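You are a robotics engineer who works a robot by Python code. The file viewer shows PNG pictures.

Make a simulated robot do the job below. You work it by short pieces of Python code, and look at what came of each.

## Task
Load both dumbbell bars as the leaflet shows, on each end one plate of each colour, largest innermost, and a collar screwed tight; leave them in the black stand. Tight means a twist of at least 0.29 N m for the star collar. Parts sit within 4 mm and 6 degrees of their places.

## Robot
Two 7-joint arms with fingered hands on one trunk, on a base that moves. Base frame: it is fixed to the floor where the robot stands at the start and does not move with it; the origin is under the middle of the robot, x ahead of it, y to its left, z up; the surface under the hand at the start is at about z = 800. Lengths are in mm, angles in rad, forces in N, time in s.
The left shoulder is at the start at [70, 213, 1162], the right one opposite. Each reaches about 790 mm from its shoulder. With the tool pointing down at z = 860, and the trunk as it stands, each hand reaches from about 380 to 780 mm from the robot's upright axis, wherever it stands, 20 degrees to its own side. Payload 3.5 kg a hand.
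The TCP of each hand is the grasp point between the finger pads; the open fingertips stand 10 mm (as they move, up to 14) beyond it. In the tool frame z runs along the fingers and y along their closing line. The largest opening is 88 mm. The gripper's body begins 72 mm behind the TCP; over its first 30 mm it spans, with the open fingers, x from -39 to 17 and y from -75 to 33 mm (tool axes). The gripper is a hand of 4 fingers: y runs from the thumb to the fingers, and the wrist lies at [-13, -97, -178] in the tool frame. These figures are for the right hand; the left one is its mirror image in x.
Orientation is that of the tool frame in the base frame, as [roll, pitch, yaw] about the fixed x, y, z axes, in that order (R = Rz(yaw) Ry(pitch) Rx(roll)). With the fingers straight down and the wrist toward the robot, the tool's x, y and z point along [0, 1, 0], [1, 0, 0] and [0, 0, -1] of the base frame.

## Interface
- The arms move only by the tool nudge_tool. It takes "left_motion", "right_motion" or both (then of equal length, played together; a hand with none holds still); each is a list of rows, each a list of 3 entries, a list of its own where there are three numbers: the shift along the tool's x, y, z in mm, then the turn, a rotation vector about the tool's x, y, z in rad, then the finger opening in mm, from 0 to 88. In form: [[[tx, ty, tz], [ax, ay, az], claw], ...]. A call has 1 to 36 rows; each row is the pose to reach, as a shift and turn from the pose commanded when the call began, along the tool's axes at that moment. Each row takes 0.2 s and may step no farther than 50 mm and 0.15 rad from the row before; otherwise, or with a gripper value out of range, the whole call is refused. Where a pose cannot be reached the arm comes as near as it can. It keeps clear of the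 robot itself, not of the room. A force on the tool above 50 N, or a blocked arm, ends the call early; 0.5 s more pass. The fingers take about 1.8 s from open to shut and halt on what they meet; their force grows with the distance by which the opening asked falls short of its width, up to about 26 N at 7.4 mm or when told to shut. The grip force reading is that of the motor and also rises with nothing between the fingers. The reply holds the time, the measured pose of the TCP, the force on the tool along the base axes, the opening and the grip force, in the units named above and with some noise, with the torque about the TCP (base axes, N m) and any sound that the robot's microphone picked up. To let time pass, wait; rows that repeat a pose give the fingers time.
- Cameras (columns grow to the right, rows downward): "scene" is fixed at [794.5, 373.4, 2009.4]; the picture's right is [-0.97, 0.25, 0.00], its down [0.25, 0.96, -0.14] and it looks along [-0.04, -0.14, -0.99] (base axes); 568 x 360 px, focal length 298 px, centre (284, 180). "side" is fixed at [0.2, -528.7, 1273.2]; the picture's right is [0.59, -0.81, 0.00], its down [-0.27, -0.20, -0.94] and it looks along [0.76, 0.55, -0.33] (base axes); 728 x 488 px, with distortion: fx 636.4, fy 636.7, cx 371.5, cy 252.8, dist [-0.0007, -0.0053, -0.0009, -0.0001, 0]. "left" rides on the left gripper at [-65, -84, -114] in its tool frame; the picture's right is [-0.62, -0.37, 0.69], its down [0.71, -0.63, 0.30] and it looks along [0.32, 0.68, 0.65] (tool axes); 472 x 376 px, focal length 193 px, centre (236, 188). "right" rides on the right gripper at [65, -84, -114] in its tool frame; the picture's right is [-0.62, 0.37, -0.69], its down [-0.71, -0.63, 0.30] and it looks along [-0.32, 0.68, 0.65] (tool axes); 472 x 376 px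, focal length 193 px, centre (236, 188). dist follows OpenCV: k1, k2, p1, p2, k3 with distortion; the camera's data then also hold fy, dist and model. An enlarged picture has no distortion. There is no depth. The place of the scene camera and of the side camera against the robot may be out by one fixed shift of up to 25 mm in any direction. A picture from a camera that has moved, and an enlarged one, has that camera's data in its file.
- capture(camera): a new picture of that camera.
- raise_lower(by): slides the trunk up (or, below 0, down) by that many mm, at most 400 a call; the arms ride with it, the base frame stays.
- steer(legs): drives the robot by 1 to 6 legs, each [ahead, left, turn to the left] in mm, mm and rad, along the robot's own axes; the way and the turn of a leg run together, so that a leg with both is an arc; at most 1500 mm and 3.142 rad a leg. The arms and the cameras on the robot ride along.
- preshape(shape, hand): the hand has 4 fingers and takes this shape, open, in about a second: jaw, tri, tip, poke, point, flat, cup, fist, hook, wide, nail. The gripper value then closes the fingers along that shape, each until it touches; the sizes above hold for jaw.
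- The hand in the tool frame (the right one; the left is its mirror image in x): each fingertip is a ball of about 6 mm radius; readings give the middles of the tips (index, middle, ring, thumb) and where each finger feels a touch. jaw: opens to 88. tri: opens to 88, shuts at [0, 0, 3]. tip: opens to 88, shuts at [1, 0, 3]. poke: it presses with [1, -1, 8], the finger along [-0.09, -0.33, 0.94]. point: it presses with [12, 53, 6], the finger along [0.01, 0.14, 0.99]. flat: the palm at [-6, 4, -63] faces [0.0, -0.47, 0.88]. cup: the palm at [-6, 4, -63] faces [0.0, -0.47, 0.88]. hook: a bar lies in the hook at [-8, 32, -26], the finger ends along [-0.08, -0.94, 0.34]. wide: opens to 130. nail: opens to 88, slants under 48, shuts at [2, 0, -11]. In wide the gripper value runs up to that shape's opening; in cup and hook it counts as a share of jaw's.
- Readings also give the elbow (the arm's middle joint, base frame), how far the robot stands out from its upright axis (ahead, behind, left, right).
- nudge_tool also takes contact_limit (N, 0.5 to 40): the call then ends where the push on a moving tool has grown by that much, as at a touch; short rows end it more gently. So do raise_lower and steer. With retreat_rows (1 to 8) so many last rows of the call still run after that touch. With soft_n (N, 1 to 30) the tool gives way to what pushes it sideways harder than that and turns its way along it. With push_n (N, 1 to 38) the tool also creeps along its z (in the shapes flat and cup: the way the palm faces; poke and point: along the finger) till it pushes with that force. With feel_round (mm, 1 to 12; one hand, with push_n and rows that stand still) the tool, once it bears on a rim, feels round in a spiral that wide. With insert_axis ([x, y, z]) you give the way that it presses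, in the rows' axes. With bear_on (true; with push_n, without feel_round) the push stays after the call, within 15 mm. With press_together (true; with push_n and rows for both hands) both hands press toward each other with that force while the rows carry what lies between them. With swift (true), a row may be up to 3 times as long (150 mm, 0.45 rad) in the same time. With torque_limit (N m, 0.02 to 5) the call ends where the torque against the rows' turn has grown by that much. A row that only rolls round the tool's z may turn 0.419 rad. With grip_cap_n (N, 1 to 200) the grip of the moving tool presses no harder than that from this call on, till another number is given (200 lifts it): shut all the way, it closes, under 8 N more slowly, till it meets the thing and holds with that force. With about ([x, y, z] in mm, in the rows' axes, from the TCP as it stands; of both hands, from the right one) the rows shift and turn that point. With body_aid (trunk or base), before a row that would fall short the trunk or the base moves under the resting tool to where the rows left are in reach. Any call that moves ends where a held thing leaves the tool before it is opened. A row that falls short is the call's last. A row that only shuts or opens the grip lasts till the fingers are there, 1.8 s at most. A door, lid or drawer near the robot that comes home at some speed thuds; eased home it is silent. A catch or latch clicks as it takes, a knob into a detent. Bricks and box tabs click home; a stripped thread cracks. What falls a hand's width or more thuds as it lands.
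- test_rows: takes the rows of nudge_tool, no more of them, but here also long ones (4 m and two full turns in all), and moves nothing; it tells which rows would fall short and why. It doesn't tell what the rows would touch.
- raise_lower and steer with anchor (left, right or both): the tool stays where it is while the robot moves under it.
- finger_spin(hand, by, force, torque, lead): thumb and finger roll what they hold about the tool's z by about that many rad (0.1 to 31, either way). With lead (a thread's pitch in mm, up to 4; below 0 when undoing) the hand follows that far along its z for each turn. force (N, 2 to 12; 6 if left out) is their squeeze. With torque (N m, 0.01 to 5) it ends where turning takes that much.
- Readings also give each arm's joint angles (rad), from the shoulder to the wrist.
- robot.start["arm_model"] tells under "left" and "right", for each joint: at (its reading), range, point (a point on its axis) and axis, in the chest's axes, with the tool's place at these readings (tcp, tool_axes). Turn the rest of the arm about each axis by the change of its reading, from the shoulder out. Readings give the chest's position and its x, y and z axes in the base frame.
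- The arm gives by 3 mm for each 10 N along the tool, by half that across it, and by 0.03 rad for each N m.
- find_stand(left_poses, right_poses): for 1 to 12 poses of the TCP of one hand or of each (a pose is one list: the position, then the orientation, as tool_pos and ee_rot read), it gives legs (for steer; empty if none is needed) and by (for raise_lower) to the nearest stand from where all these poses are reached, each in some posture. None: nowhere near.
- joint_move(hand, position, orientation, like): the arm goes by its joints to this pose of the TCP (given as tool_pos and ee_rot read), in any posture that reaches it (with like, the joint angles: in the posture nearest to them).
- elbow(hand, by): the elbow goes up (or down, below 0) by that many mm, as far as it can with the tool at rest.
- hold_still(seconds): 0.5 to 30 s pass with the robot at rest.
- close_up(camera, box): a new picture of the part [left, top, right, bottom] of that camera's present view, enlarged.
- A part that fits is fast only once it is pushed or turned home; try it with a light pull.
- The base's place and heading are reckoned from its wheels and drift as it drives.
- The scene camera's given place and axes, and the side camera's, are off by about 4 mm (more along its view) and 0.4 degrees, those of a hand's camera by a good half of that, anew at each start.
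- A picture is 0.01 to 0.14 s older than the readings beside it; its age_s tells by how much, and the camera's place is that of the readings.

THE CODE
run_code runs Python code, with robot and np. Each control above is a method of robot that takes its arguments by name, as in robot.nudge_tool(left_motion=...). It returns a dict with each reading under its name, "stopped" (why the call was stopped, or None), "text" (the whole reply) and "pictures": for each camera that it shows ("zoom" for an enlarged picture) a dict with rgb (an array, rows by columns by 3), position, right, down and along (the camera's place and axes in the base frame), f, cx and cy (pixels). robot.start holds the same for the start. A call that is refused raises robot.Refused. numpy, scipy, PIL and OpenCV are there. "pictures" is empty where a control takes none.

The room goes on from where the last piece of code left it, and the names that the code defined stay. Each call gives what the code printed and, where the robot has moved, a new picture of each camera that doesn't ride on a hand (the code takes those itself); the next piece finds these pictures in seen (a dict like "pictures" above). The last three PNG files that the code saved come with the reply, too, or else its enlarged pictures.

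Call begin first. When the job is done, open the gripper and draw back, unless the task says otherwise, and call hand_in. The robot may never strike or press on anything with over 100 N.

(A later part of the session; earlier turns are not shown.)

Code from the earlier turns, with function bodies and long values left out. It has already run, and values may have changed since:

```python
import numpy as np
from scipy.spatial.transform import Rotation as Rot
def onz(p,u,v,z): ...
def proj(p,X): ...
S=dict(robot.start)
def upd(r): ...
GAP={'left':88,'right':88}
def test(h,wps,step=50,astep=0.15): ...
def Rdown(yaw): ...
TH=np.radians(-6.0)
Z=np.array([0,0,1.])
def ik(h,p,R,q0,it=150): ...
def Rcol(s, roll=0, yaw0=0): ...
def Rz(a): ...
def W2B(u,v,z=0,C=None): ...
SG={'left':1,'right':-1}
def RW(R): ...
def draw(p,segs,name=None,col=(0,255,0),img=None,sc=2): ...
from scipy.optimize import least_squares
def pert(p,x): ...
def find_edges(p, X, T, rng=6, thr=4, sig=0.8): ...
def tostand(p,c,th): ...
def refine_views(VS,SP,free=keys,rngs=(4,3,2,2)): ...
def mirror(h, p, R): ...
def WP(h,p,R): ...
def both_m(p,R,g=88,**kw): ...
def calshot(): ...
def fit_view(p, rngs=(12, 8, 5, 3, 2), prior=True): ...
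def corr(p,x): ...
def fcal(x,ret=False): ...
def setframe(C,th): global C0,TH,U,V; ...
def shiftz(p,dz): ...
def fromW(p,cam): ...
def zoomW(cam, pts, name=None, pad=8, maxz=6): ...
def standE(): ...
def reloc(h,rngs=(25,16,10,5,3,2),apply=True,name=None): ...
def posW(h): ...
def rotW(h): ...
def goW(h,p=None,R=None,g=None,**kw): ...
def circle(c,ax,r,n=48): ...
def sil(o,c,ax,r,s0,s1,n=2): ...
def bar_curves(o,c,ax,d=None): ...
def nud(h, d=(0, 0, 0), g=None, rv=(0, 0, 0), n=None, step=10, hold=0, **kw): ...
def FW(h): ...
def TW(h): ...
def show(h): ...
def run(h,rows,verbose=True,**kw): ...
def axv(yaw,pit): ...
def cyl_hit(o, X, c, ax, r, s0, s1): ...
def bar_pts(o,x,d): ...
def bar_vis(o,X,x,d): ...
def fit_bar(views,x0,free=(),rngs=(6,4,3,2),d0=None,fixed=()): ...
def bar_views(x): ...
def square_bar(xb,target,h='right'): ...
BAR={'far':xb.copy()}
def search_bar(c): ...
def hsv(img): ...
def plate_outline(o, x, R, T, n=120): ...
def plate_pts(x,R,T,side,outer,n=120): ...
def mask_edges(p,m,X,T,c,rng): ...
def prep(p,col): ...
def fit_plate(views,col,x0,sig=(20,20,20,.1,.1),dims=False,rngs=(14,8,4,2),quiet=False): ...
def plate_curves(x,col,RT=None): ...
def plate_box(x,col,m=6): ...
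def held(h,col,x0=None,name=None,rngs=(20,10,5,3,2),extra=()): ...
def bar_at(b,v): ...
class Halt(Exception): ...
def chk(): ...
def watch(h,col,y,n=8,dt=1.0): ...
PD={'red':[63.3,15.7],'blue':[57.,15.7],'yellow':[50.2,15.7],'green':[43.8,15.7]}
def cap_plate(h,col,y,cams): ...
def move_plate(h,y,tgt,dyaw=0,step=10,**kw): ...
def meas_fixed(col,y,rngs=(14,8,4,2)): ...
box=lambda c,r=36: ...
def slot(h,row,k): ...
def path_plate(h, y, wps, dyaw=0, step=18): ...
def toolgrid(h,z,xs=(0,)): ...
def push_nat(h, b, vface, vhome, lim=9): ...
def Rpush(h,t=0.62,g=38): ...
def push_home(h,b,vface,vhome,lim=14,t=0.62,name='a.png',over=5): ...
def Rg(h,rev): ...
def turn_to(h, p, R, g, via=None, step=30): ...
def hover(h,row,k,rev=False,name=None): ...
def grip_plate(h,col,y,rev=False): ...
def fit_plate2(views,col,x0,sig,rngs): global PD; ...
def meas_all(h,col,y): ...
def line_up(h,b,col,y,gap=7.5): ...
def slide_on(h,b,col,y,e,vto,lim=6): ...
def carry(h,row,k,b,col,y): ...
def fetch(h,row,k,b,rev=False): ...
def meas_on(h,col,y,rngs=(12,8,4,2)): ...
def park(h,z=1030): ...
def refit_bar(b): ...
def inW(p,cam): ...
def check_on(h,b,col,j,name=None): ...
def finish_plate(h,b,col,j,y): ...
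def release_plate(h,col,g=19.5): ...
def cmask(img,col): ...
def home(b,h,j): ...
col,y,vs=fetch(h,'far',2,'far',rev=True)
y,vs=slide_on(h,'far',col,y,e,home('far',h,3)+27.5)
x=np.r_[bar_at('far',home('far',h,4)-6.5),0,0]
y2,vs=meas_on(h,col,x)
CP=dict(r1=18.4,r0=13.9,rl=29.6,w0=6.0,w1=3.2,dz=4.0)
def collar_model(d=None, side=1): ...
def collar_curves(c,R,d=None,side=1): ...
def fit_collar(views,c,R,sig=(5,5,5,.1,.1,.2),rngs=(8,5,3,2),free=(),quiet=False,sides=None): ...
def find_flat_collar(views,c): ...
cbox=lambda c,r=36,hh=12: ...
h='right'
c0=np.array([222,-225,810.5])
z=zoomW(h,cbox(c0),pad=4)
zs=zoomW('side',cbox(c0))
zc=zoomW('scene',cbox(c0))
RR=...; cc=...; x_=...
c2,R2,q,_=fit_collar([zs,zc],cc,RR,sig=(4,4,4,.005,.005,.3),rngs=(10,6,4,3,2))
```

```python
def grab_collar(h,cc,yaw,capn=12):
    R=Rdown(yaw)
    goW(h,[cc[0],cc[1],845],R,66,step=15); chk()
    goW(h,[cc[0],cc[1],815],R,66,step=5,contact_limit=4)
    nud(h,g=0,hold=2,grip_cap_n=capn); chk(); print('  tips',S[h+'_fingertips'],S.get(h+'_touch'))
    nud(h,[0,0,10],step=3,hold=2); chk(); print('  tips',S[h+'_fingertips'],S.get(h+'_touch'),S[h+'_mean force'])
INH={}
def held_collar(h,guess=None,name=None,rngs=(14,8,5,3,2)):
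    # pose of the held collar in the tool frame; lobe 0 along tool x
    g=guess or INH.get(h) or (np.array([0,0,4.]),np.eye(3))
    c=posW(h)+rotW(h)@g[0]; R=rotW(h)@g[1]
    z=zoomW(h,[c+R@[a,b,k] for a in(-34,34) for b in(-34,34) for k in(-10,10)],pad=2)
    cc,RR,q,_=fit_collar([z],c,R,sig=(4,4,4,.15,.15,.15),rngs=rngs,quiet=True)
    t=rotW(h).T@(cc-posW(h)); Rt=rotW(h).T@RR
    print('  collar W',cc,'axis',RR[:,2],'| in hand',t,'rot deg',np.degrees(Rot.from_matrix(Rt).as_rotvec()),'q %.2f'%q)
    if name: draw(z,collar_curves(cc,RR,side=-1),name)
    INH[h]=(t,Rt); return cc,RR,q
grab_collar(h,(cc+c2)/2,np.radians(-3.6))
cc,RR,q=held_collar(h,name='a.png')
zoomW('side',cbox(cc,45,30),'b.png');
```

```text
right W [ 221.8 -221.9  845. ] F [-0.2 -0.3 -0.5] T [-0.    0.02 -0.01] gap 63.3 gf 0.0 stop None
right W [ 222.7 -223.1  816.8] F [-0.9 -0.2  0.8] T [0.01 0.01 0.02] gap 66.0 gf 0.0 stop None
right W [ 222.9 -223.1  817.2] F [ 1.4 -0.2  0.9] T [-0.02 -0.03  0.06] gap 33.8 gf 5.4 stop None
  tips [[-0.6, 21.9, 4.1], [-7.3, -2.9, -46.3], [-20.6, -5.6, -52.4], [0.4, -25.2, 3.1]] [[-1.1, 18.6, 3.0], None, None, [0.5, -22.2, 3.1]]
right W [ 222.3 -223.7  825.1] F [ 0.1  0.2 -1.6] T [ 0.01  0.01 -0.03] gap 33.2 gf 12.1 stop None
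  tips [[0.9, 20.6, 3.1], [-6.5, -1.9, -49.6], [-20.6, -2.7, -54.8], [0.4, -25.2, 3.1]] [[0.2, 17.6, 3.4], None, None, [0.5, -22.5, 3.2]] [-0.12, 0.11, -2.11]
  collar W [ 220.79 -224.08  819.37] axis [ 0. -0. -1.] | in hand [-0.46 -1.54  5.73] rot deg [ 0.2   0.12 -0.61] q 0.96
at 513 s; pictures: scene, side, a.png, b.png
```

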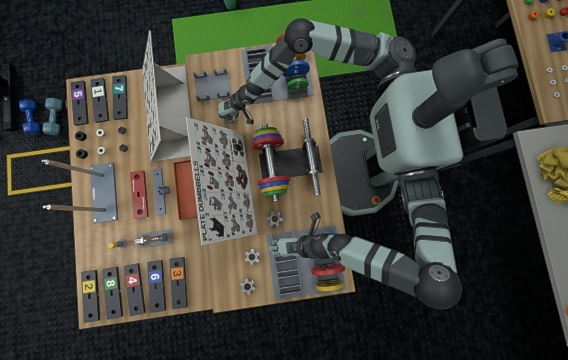

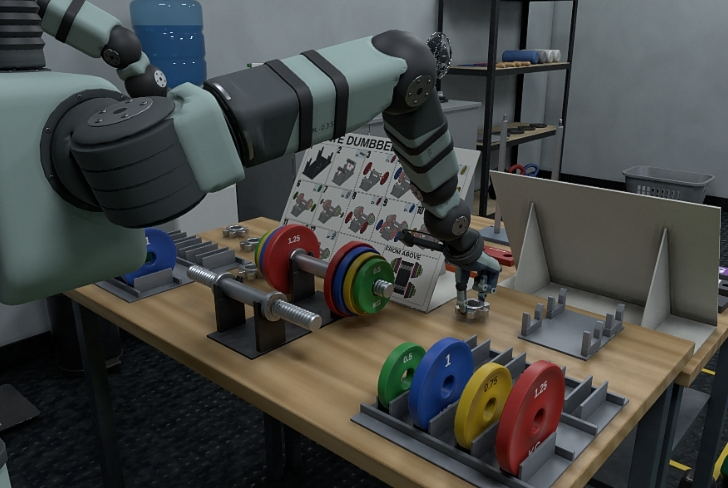

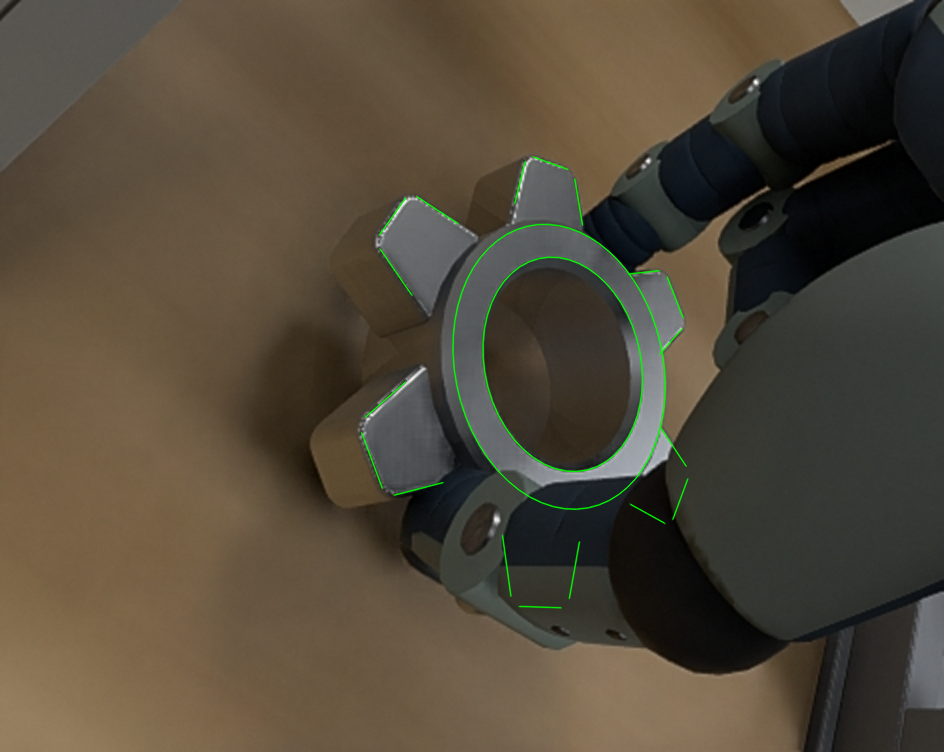

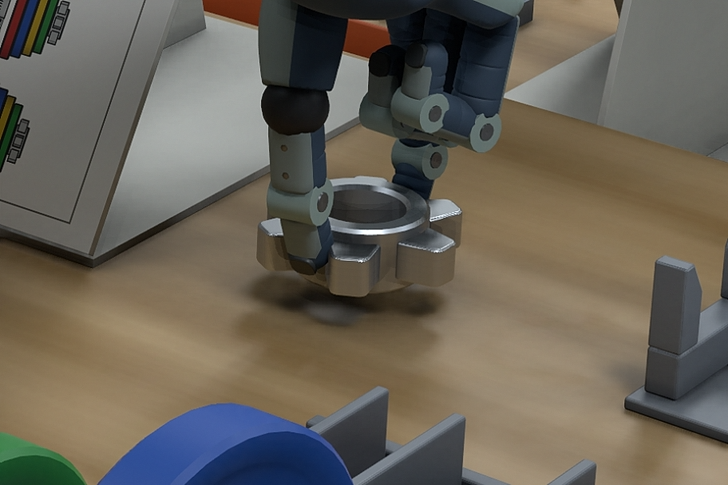

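```python
def Rbar(h,b,roll): return Rcol(SG[h],roll,BAR[b][3])
nud(h,[0,0,60],step=10); chk()
goW(h,[130,-235,935],Rdown(0),0,step=20); chk()
goW(h,[85,-205,915],Rbar(h,'far',-0.5),0,step=20,astep=0.1); chk()
cc,RR,q=held_collar(h,name='a.png'); print(S['right_joint angles'])
p=W2B(81,-160,876)
r=test(h,[(p,RW(Rbar(h,'far',a)),0) for a in(-0.6,0,0.6,0.9,1.2,1.5)])
for cz in(1160,1110,1060):
  for a in(-0.6,0.6,1.0,1.5):
    q_,e_,ea,m,pts=ik('right',np.array([81,-150,876])-[-420,0,cz],Rbar(h,'far',a),np.array(S['right_joint angles'])); print(cz,a,q_,'%.1f %.3f %.2f'%(e_,ea,m),pts[3]+[-420,0,cz])
```

```text
right W [ 222.6 -225.4  884.9] F [-0.   0.1 -1.9] T [-0.02  0.03 -0.02] gap 33.5 gf 12.1 stop None
right W [ 128.6 -234.5  935.4] F [-0.3 -0.8 -0.8] T [-0.03  0.03  0.  ] gap 33.5 gf 11.7 stop None
right W [  86.4 -207.1  915.1] F [-0.7  0.  -2.2] T [-0.02 -0.   -0.03] gap 33.6 gf 12.1 stop None
  collar W [  85.99 -201.11  915.46] axis [-0.01  1.    0.  ] | in hand [-0.18 -0.47  5.98] rot deg [ 0.16 -0.65  0.75] q 0.91
[1.855, 1.096, 0.651, 1.655, -0.037, -0.632, 0.625]
right hand would fall short: row 18 (row 18: joint 6 at its end (1 is at the shoulder); short by 1.0 mm and 0.157 rad; the last pose is in reach with the trunk moved by -150.0 mm; with body_aid the robot looks for a place from which the rows are in reach)
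right fingertips at the last pose, as now bent (base frame): [[761.0, 15.0, 875.0], [779.0, -39.0, 884.0], [779.0, -45.0, 898.0], [807.0, 9.0, 877.0]]
1160 -0.6 [ 1.62  0.95  0.73  1.65 -0.21 -0.42  0.57] 0.0 0.000 0.86 [-165.84 -443.5  1148.13]
1160 0.6 [ 1.55  0.62  0.9   1.06  0.48 -1.32  1.24] 0.0 0.000 0.69 [-100.   -366.74 1138.36]
1160 1.0 [ 1.43  0.47  0.85  0.75  0.25 -1.71  1.7 ] 0.0 0.000 0.29 [ -85.61 -328.78 1104.15]
1160 1.5 [ 1.2   0.4   1.13  0.44 -0.   -1.97  2.42] 8.5 0.117 0.04 [ -94.18 -303.47 1046.92]
1110 -0.6 [ 1.74  1.04  0.8   1.76 -0.04 -0.42  0.58] 0.0 0.000 0.75 [-185.82 -458.59 1119.04]
1110 0.6 [ 1.68  0.67  0.92  1.18  0.56 -1.31  1.26] 0.0 0.000 0.70 [-107.78 -380.09 1119.93]
1110 1.0 [ 1.58  0.54  0.84  0.92  0.37 -1.68  1.68] 0.0 0.000 0.33 [ -88.45 -346.66 1095.14]
1110 1.5 [ 1.31  0.42  1.1   0.5   0.1  -1.99  2.39] 19.2 0.095 0.02 [ -85.5  -310.01 1026.27]
1060 -0.6 [ 1.82  1.12  0.93  1.84  0.15 -0.43  0.6 ] 0.0 0.000 0.68 [-205.21 -470.17 1080.07]
1060 0.6 [ 1.8   0.71  0.93  1.25  0.62 -1.33  1.3 ] 0.0 0.000 0.68 [-116.69 -388.72 1098.22]
1060 1.0 [ 1.71  0.58  0.85  1.02  0.45 -1.68  1.69] 0.0 0.000 0.33 [ -95.1  -358.77 1078.57]
1060 1.5 [ 1.49  0.51  1.04  0.74  0.29 -1.99  2.27] 4.9 0.024 0.02 [ -85.3  -335.64 1023.41]
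at 521 s; pictures: scene, side, a.png
```

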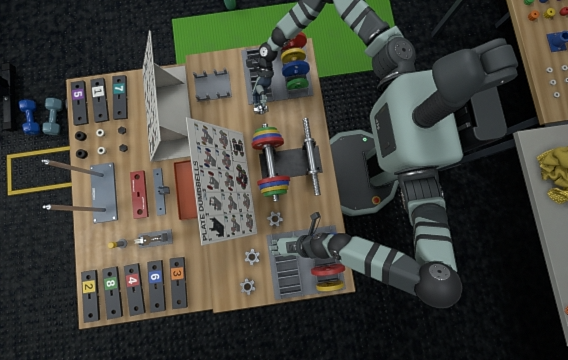

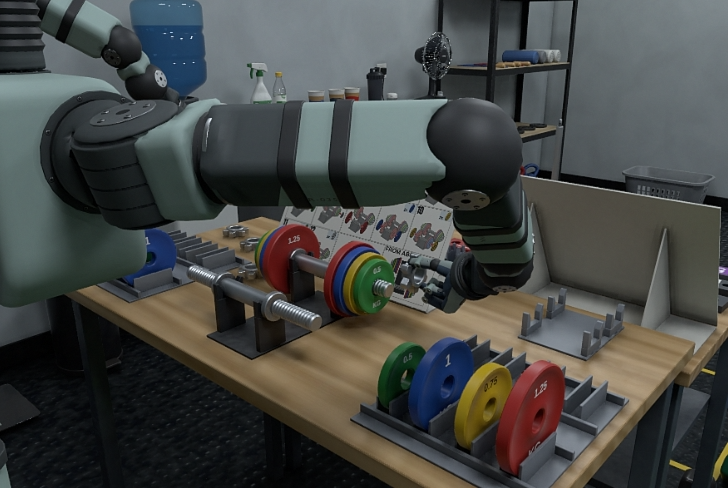

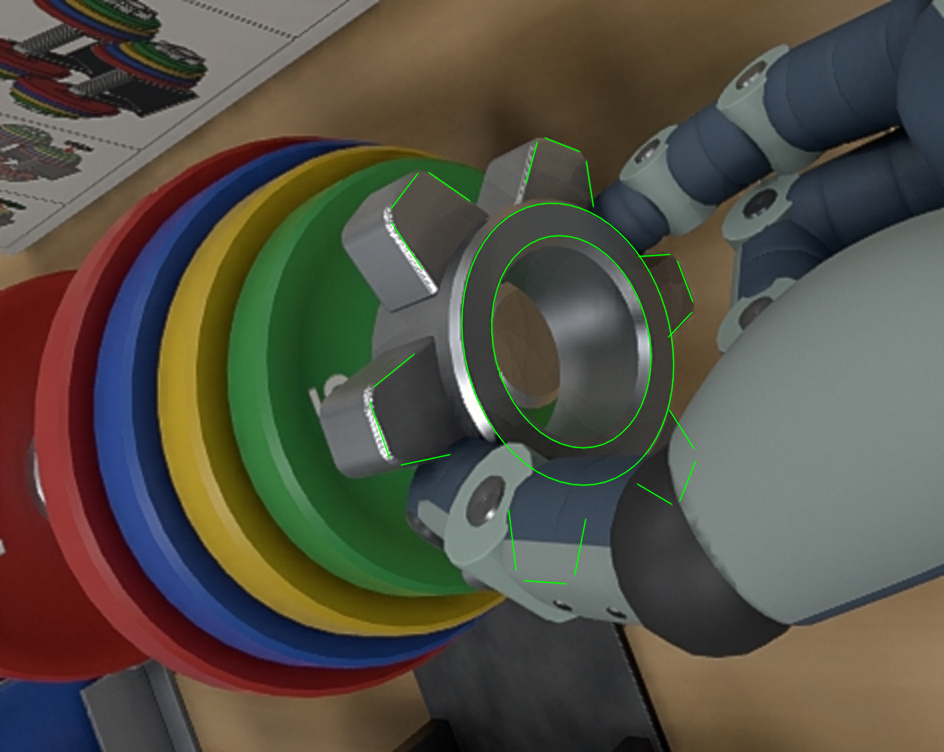

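```python
PD['yellow'][1]=15.6
ORDER=['red','blue','yellow','green']
def home(b,h,j): return BAR[b][1]+SG[h]*(67.8+[0,16,31.8,47.3,60.3][j])
def stack(b,h): return [(c,np.r_[bar_at(b,(home(b,h,j)+home(b,h,j+1))/2)-[0,0,.65],BAR[b][3],0]) for j,c in enumerate(ORDER)]
def cam_fix(z,b,h,rngs=(8,4,2)):
    x=np.zeros(6); st=stack(b,h)[1:]
    for rng in rngs:
        pc=pert(z,x); obs=[]
        for c,y in st:
            m=prep(z,c); pc['_sm']=z['_sm']; X,T,_=plate_outline(np.array(pc['position']),y,*PD[c]); i,q,n=mask_edges(pc,m,X,T,y[:3],rng); obs.append((X[i],q,n))
        X,q,n=[np.concatenate([o[k] for o in obs]) for k in range(3)]
        r=least_squares(lambda x:np.r_[((proj(pert(z,x),X)-q)*n).sum(1)/2,x[:3]/2.,x[3:]/0.0015],x,loss='soft_l1',f_scale=0.5,x_scale=[1,1,1,.003,.003,.003]); x=r.x
    return pert(z,x),x,(len(X),float(np.mean(np.abs(r.fun[:-6])<.5)))
def look_collar(h,b,c,R,name=None,rngs=(12,8,5,3,2),sig=(4,4,4,.15,.15,.2)):
    pts=[c+R@[a,b_,k] for a in(-32,32) for b_ in(-32,32) for k in(-10,10)]+plate_box(stack(b,h)[2][1],'yellow',3)
    z=zoomW(h,pts,pad=2); z2,x,ql=cam_fix(z,b,h)
    cc,RR,q,_=fit_collar([z2],c+x[:3]*0,R,sig=sig,rngs=rngs,quiet=True)
    ax=axv(*BAR[b][3:])*-SG[h]; e=bar_at(b,cc[1])-cc; tilt=np.cross(RR[:,2],ax)
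    print('  cam shift',x[:3],ql,'| collar',cc,'to axis',e,'tilt deg',np.degrees(tilt),'q %.2f'%q)
    if name: draw(z2,collar_curves(cc,RR,side=-1)+[l for c_,y in stack(b,h)[2:] for l in plate_curves(y,c_)[::2]],name)
    return cc,RR,e,tilt,q,x
def held_guess(h): return posW(h)+rotW(h)@INH[h][0],rotW(h)@INH[h][1]
def vend(b,h): return BAR[b][1]+SG[h]*152.8
b='far'; R0=Rbar(h,b,-0.6); t=bar_at(b,vend(b,h)+SG[h]*16)
goW(h,t-R0@INH[h][0]+[0,-10,0],R0,0,step=10); chk()
goW(h,t-R0@INH[h][0],R0,0,step=4,contact_limit=3); chk()
cc,RR,e,tilt,q,x=look_collar(h,b,*held_guess(h),name='a.png')
zs=zoomW('side',cbox(cc,50,50)); zc=zoomW('scene',cbox(cc,50,50)); draw(zs,collar_curves(cc,RR,side=-1),'b.png'); draw(zc,collar_curves(cc,RR,side=1),'c.png');
```

```text
right W [  81.1 -183.9  875.3] F [-0.6 -0.5 -1.6] T [-0.01 -0.    0.03] gap 32.8 gf 12.7 stop None
right W [  81.4 -176.9  878.2] F [-0.1 -0.  -2.2] T [-0.01  0.02  0.  ] gap 32.8 gf 11.3 stop None
  cam shift [0.08 3.45 0.02] (200, 0.65) | collar [  81.99 -167.58  878.4 ] to axis [-0.95  0.   -2.28] tilt deg [ 0.84  0.01 -1.34] q 0.89
at 524 s; pictures: scene, side, a.png, b.png, c.png
```

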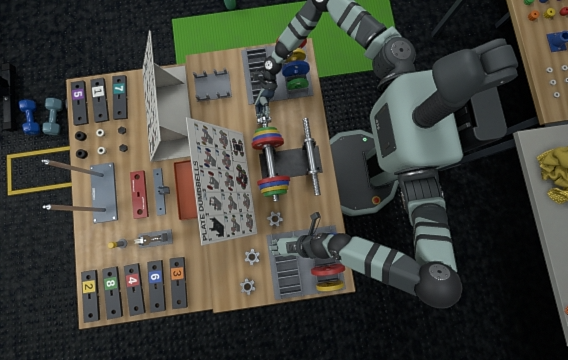

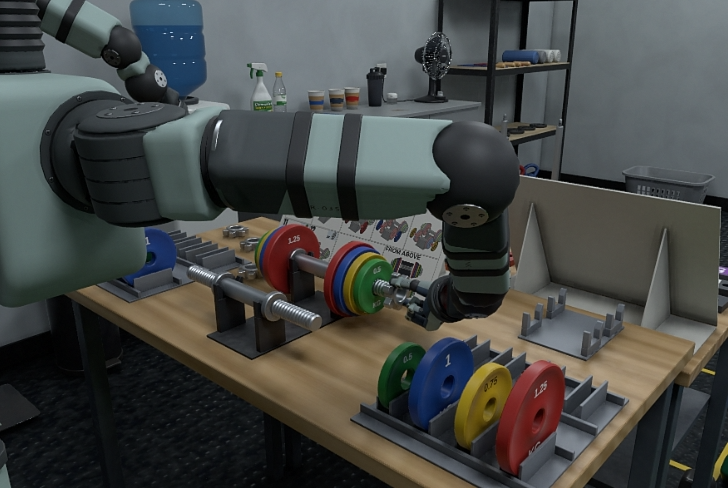

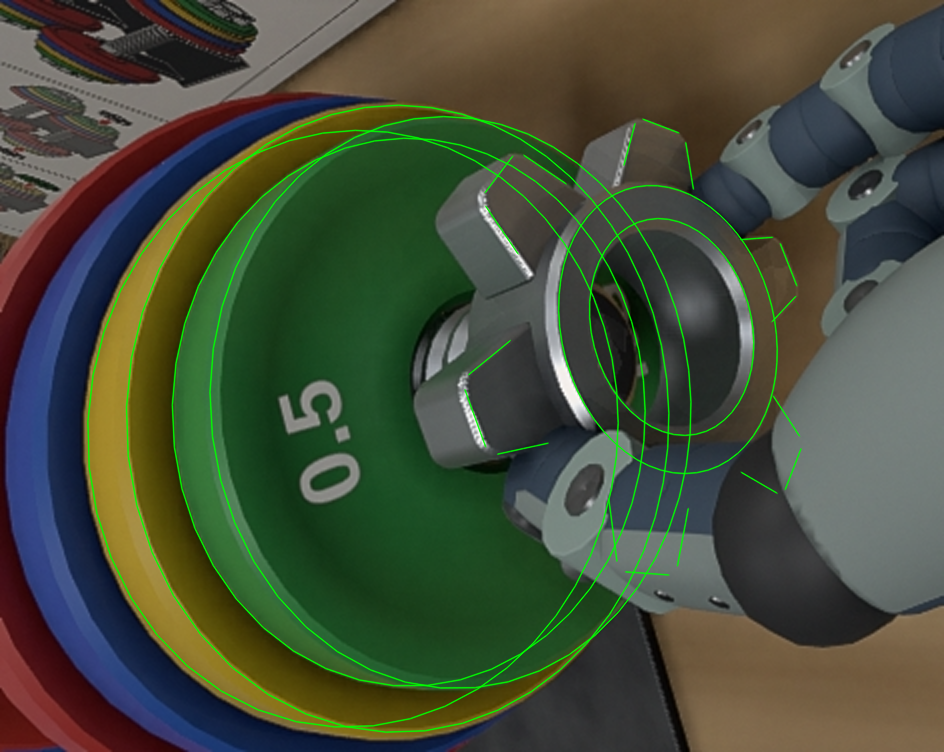

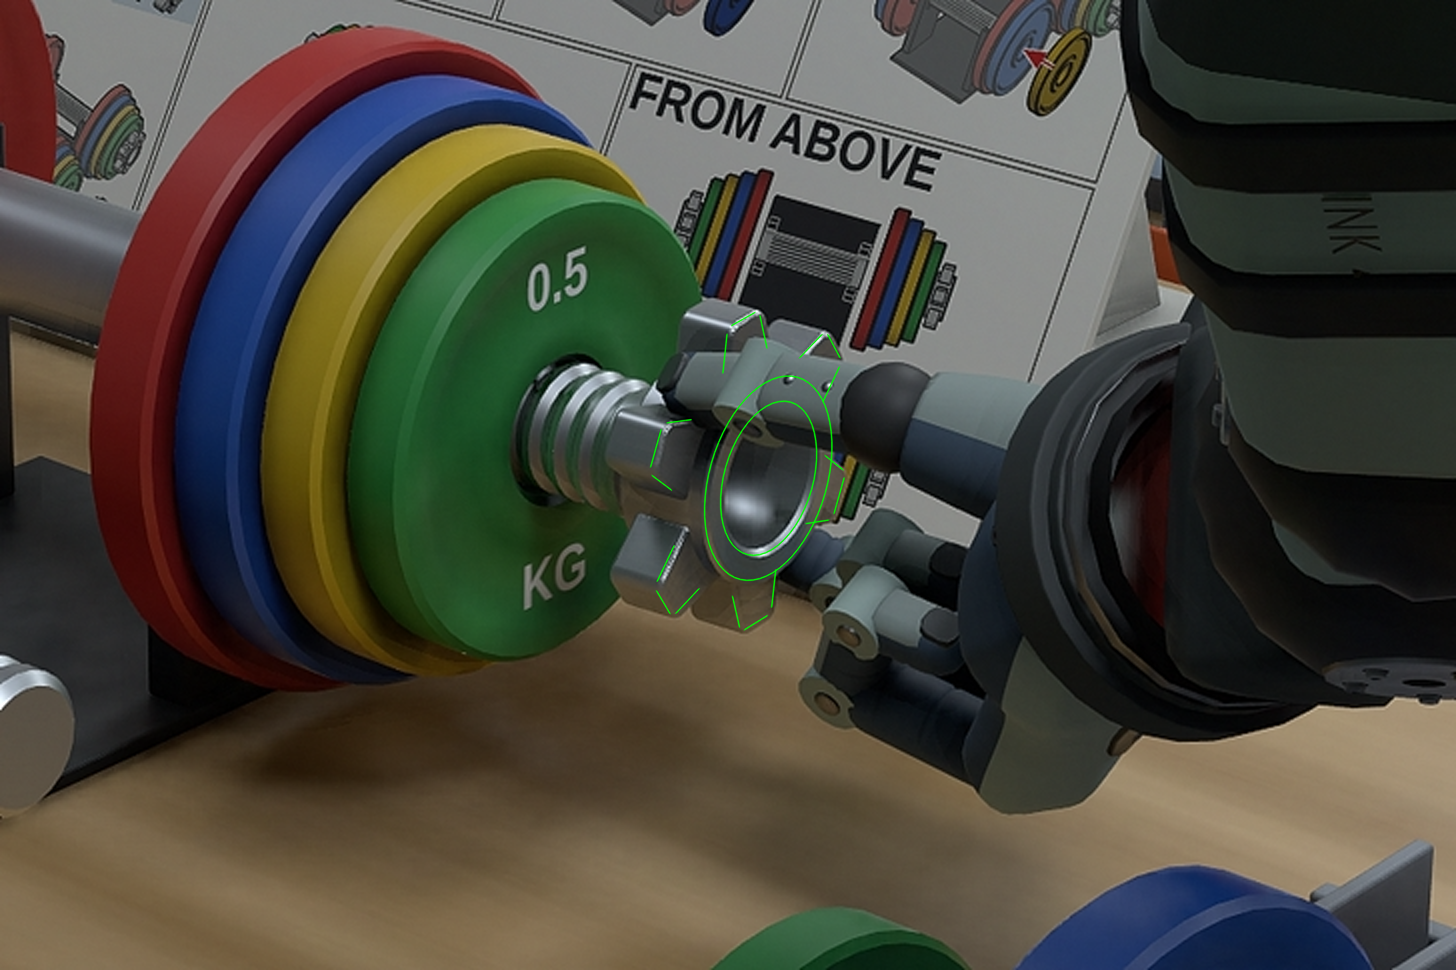

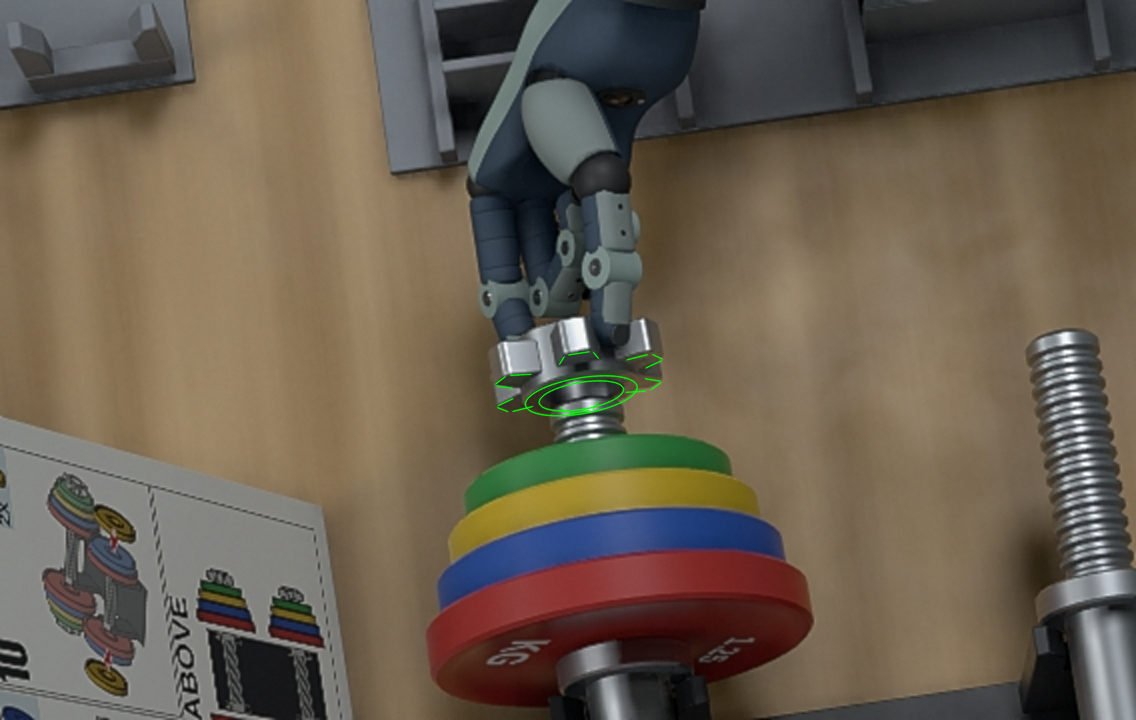

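```python
nud(h,e,rv=tilt*0.7,about=cc-posW(h),n=1,hold=1)
cc,RR,e,tilt,q,x=look_collar(h,b,cc+e-x[:3]*0,RR)
r=nud(h,[e[0]*.7,0,e[2]*.7],n=1)
r=nud(h,[0,10,0],step=0.8,contact_limit=3.5); 
r=nud(h,hold=3); print(S[h+'_mean force'])
cc,RR,e,tilt,q,x=look_collar(h,b,*held_guess(h),name='a.png'); print('front face past the end by',(vend(b,h)-(cc[1]-SG[h]*10))*SG[h])
zs=zoomW('side',cbox(cc,40,40)); draw(zs,collar_curves(cc,RR,side=-1),'b.png');
```

```text
right W [  81.1 -175.8  874.4] F [ 0.3 -0.5 -1.3] T [ 0.01 -0.01  0.  ] gap 32.8 gf 11.8 stop None
  cam shift [0.08 2.37 0.94] (207, 0.6135265700483091) | collar [  81.99 -164.56  874.24] to axis [-0.97  0.    1.89] tilt deg [-1.76 -0.01  2.79] q 0.85
right W [  78.5 -174.8  876.2] F [ 0.1  0.2 -2. ] T [-0.03 -0.    0.01] gap 32.8 gf 12.0 stop None
  | ["stopped in row 8 (right hand): the force on the tool changed by as much as was asked; the commanded pose now lies on the row's line, as far along as the tool got"]
right W [  81.1 -172.   875.4] F [ 1.1  1.6 -1.7] T [-0.06 -0.03 -0.04] gap 33.2 gf 12.1 stop stopped in row 8 (right hand): the force on the tool changed by as much as was asked; the commanded pose now lies on the row's line, as far along as the tool got
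right W [  81.3 -171.9  875.3] F [ 0.9  1.1 -3.4] T [-0.07  0.   -0.02] gap 33.3 gf 12.2 stop None
[1.68, 1.39, -2.71]
  cam shift [-0.7   2.87  0.25] (204, 0.6372549019607843) | collar [  81.09 -163.03  876.09] to axis [-0.08  0.    0.03] tilt deg [-0.05 -0.    0.77] q 0.90
front face past the end by 0.8194798630571825
at 528 s; pictures: scene, side, a.png, b.png
```

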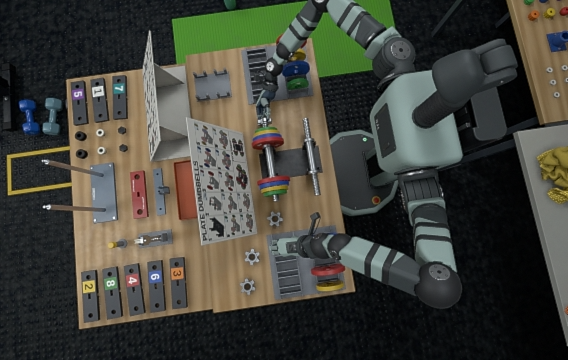

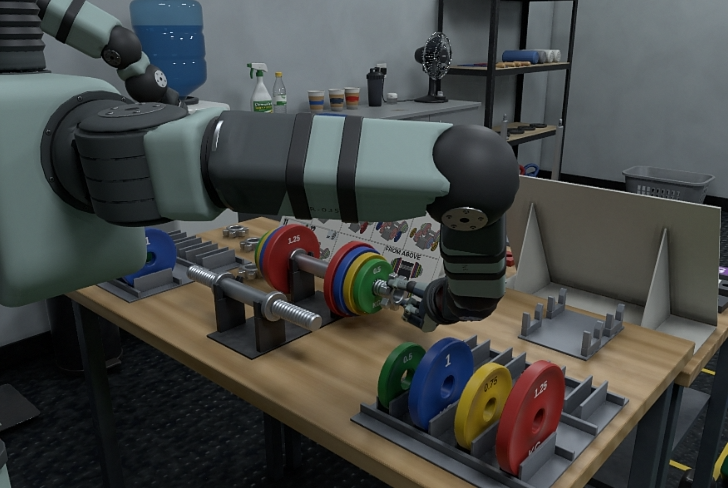

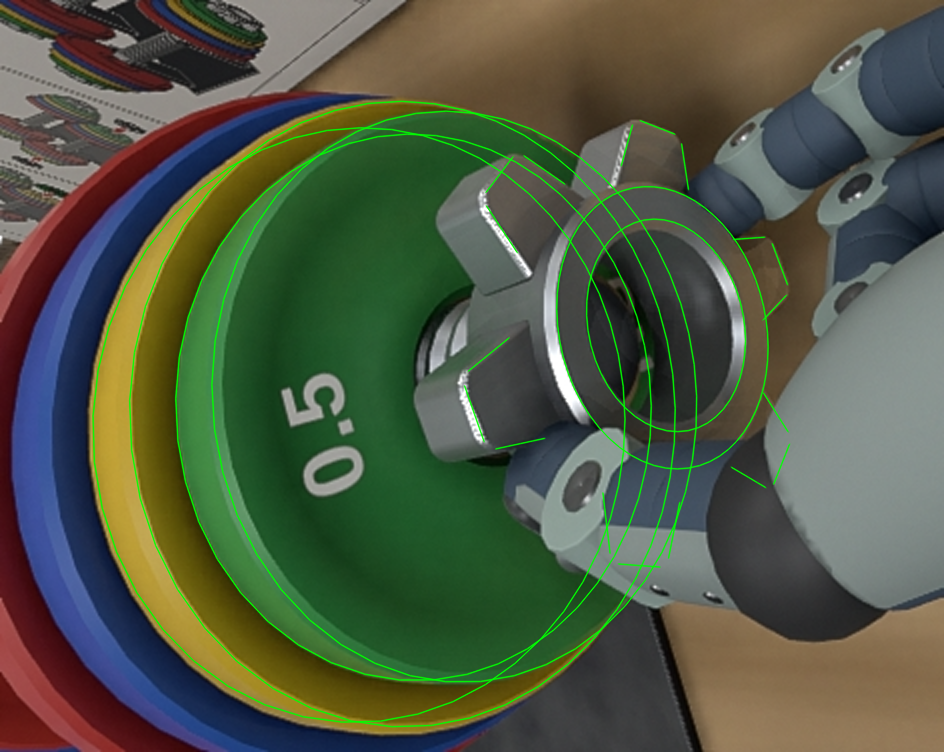

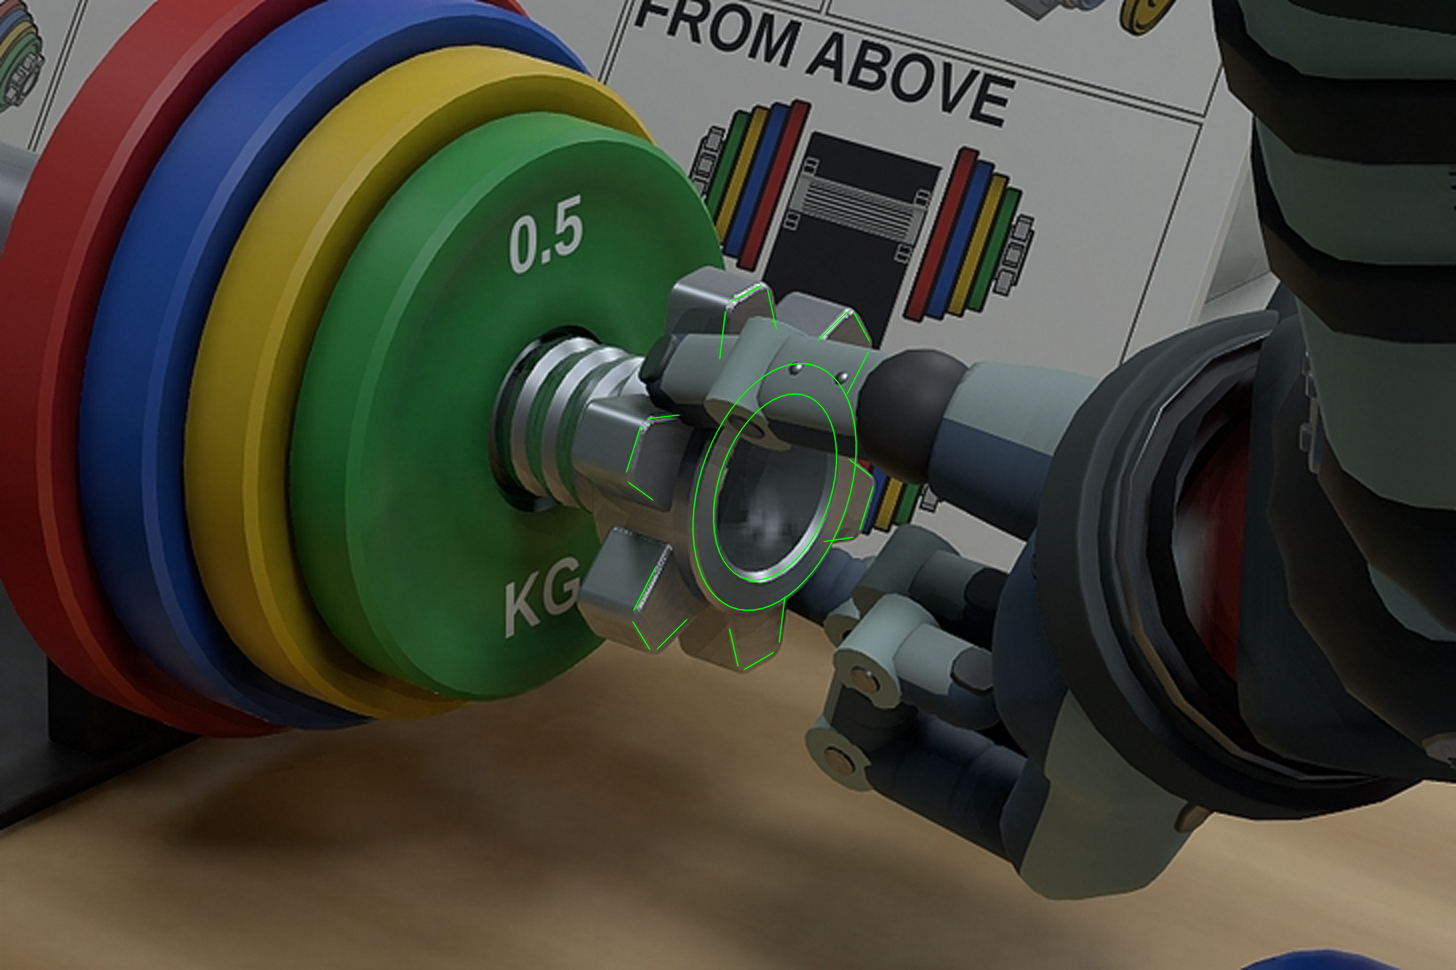

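```python
def roll_now(h,b):
    return float(Rot.from_matrix(Rbar(h,b,0).T@rotW(h)).as_rotvec()[2])
def twist(h,b): return float(TW(h)@(axv(*BAR[b][3:])*-SG[h]))
def turn(h,b,ang,adv,g=0,astep=0.14,hold=2,pre=0.,**kw):
    ax=axv(*BAR[b][3:])*-SG[h]; R=rotW(h); n=int(np.ceil(abs(ang)/astep))
    rows=[[(R.T@ax*(pre+adv*i/n)).tolist(),(R.T@ax*ang*i/n).tolist(),float(g)] for i in range(1,n+1)]; rows+=[rows[-1]]*hold
    return run(h,rows,about=[0,-0.8,4.],**kw)
v0=cc[1]; R_prev=RR
r=turn(h,b,0.85,0.7,pre=1.0,torque_limit=0.2); print(roll_now(h,b),twist(h,b),S.get(h+'_mean force'))
cc,RR,e,tilt,q,x=look_collar(h,b,*held_guess(h)); print('advance',cc[1]-v0)
r=turn(h,b,0.8,0.7,torque_limit=0.2); print(roll_now(h,b),twist(h,b),S.get(h+'_mean force'))
cc,RR,e,tilt,q,x=look_collar(h,b,*held_guess(h),name='a.png'); print('advance',cc[1]-v0)
r=nud(h,[0,-2.5,0],n=2,hold=3); print('pull',S.get(h+'_mean force'))
c2,R2,e,tilt,q,x=look_collar(h,b,cc,RR)
zs=zoomW('side',cbox(cc,40,40)); draw(zs,collar_curves(c2,R2,side=-1),'b.png',sc=1);
```

```text
right W [  79.7 -170.3  875.9] F [ 2.8 -1.4 -3.6] T [-0.   -0.06  0.01] gap 33.8 gf 12.2 stop None
0.25007143369786794 -0.06071812962018183 [1.42, -1.45, -3.35]
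  cam shift [0.4  2.24 0.08] (206, 0.6310679611650486) | collar [  81.16 -162.49  876.36] to axis [-0.15  0.   -0.23] tilt deg [0.02 0.   0.43] q 0.87
advance 0.5353905618107149
right W [  78.6 -169.3  876. ] F [ 1.4 -1.1 -3.4] T [ 0.02 -0.07 -0.02] gap 33.4 gf 12.0 stop None
1.0473595263096875 -0.06856150454093034 [1.0, -2.14, -2.56]
  cam shift [1.32 1.02 0.58] (160, 0.5375) | collar [  81.33 -162.83  876.26] to axis [-0.32  0.   -0.14] tilt deg [ 0.79  0.01 -0.17] q 0.86
advance 0.1945561248633112
right W [  79.1 -170.5  876.2] F [-1.6  2.7 -1.8] T [ 0.03 -0.02 -0.03] gap 33.5 gf 11.7 stop None
pull [-0.45, 2.33, -1.68]
  cam shift [1.18 1.7  0.32] (160, 0.53125) | collar [  81.67 -162.98  876.25] to axis [-0.66  0.   -0.13] tilt deg [1.12 0.01 0.09] q 0.86
at 532 s; pictures: scene, side, a.png, b.png
```

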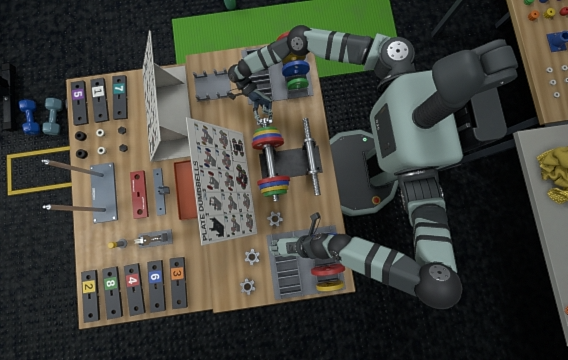

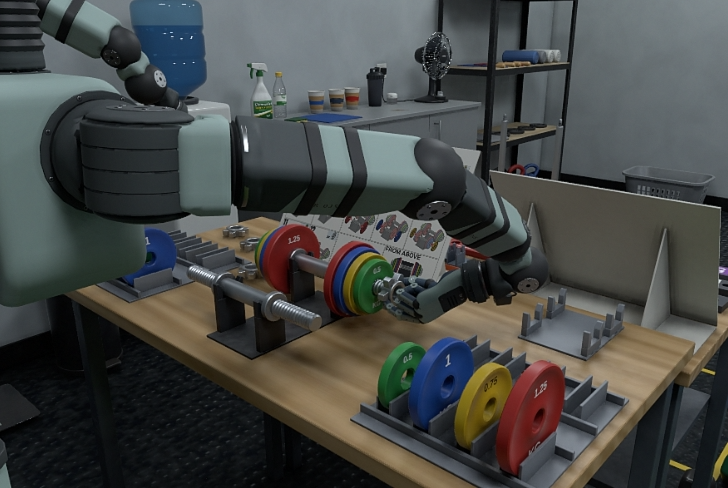

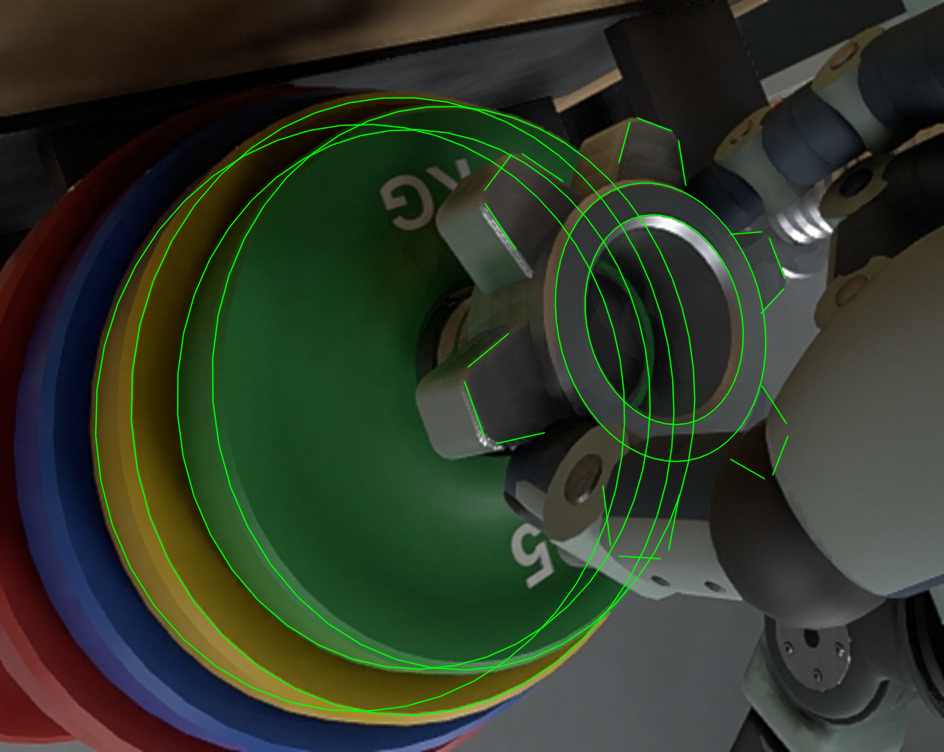

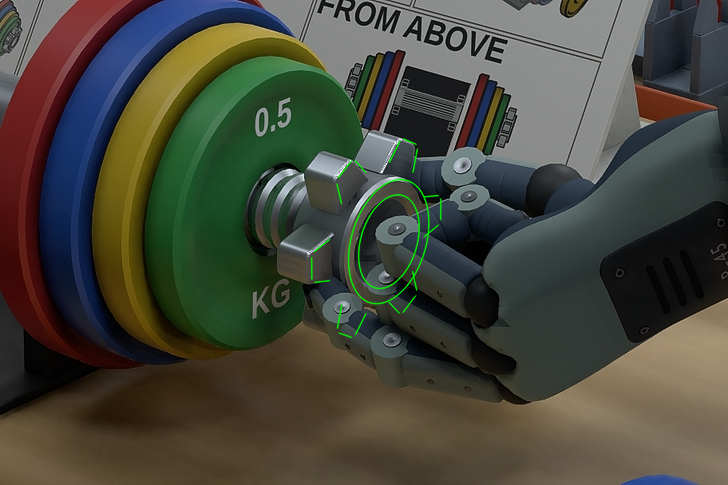

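```python
ST=np.pi/3; ABOUT=[0,-0.8,0.]
def reset_stroke(h,ang=ST,dz=0.,d=(0,0),capn=12,gopen=70):
    n=int(np.ceil(ang/0.27))
    rows=[[[0,0,0],[0,0,0],gopen]]+[[[d[0]*i/n,d[1]*i/n,dz*i/n],[0,0,-ang*i/n],gopen] for i in range(1,n+1)]
    rows+=[rows[-1],[rows[-1][0],rows[-1][1],0.],[rows[-1][0],rows[-1][1],0.],[rows[-1][0],rows[-1][1],0.]]
    return run(h,rows,verbose=False,about=ABOUT,grip_cap_n=capn)
def stroke(h,adv,ang=ST,lim=0.2,astep=0.18):
    n=int(np.ceil(ang/astep)); rows=[[[0,0,adv*i/n],[0,0,ang*i/n],0.] for i in range(1,n+1)]; rows+=[rows[-1]]*2
    return run(h,rows,verbose=False,about=ABOUT,torque_limit=lim)
def line(h,b,tag=''):
    print(tag,'roll %.2f'%roll_now(h,b),'p',np.round(posW(h),1),'F',np.round(Rz(-TH)@np.array(S[h+'_mean force']),1),'twist %.2f'%twist(h,b),'gap',S[h+'_finger_gap'],'gf',S[h+'_grasp_force'],S['stopped'] or '')
nud(h,[0,1.5,0],n=1)
reset_stroke(h); line(h,b,'reset'); chk()
stroke(h,0.45,ang=0.55); line(h,b,'turn '); chk()
reset_stroke(h); line(h,b,'reset'); chk()
c1_,R1_,e,tilt,q,x=look_collar(h,b,*held_guess(h))
for i in range(6):
    stroke(h,0.83); line(h,b,'turn '); chk()
    reset_stroke(h); line(h,b,'reset'); chk()
cc,RR,e,tilt,q,x=look_collar(h,b,*held_guess(h),name='a.png'); print('pitch',cc[1]-c1_[1])
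zs=zoomW('side',cbox(cc,40,40)); draw(zs,collar_curves(cc,RR,side=-1),'b.png',sc=1);
```

```text
right W [  78.4 -169.4  876.5] F [ 2.7  1.3 -1.5] T [ 0.01 -0.02 -0.09] gap 34.1 gf 13.1 stop None
reset roll 0.00 p [  78.7 -169.3  875.5] F [0.7 0.  0.1] twist -0.00 gap 36.7 gf 7.3 
turn  roll 0.55 p [  78.1 -169.9  876.8] F [3.1 1.2 0.1] twist -0.03 gap 35.5 gf 11.2 
reset roll -0.50 p [  79.1 -170.5  876.8] F [ 0.8 -0.   0. ] twist 0.02 gap 34.8 gf 11.2 
  cam shift [0.   2.78 0.02] (196, 0.6122448979591837) | collar [  80.79 -169.36  884.28] to axis [ 0.27  0.   -8.16] tilt deg [-3.16 -0.02 -1.35] q 0.83
turn  roll 0.56 p [  79.  -168.7  877.4] F [ 4.  -0.4 -0. ] twist -0.06 gap 35.6 gf 11.8 
reset roll -0.49 p [  79.2 -168.8  875.8] F [ 0.7 -0.2 -0.1] twist -0.02 gap 36.0 gf 8.2 
turn  roll 0.55 p [  78.2 -167.8  875.1] F [ 3.  -0.1 -0. ] twist -0.05 gap 35.5 gf 12.4 
reset roll -0.49 p [  79.4 -168.8  875.9] F [0.4 0.1 0.4] twist -0.02 gap 35.5 gf 8.5 
turn  roll 0.55 p [  78.2 -167.5  877.3] F [ 4.9 -0.6  2.6] twist -0.07 gap 34.3 gf 12.0 
reset roll -0.49 p [  77.4 -167.1  876.3] F [0.1 0.2 0.1] twist -0.02 gap 36.7 gf 5.0 
turn  roll 0.56 p [  79.1 -164.9  875.8] F [ 3.7 -0.5  1.4] twist -0.00 gap 34.5 gf 12.0 
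reset roll -0.49 p [  78.7 -165.1  875.6] F [0.6 0.1 0.3] twist -0.03 gap 37.8 gf 7.6 
turn  roll 0.55 p [  78.7 -163.8  877.2] F [4.  0.9 1.6] twist -0.05 gap 35.9 gf 12.3 
reset roll -0.49 p [  79.  -166.4  877.2] F [ 0.5 -0.1  0.2] twist -0.07 gap 35.5 gf 8.0 
turn  roll 0.56 p [  79.3 -164.6  876.2] F [ 3.  -0.1  0.2] twist -0.07 gap 34.2 gf 11.6 
reset roll -0.49 p [  78.6 -165.2  876.3] F [ 0.3 -0.1 -0. ] twist -0.02 gap 35.3 gf 5.5 
  cam shift [1.08 2.81 0.65] (196, 0.576530612244898) | collar [  80.81 -159.26  880.37] to axis [ 0.17  0.   -4.24] tilt deg [-1.62 -0.01  0.43] q 0.79
pitch 10.09370708195533
at 591 s; pictures: scene, side, a.png, b.png
```

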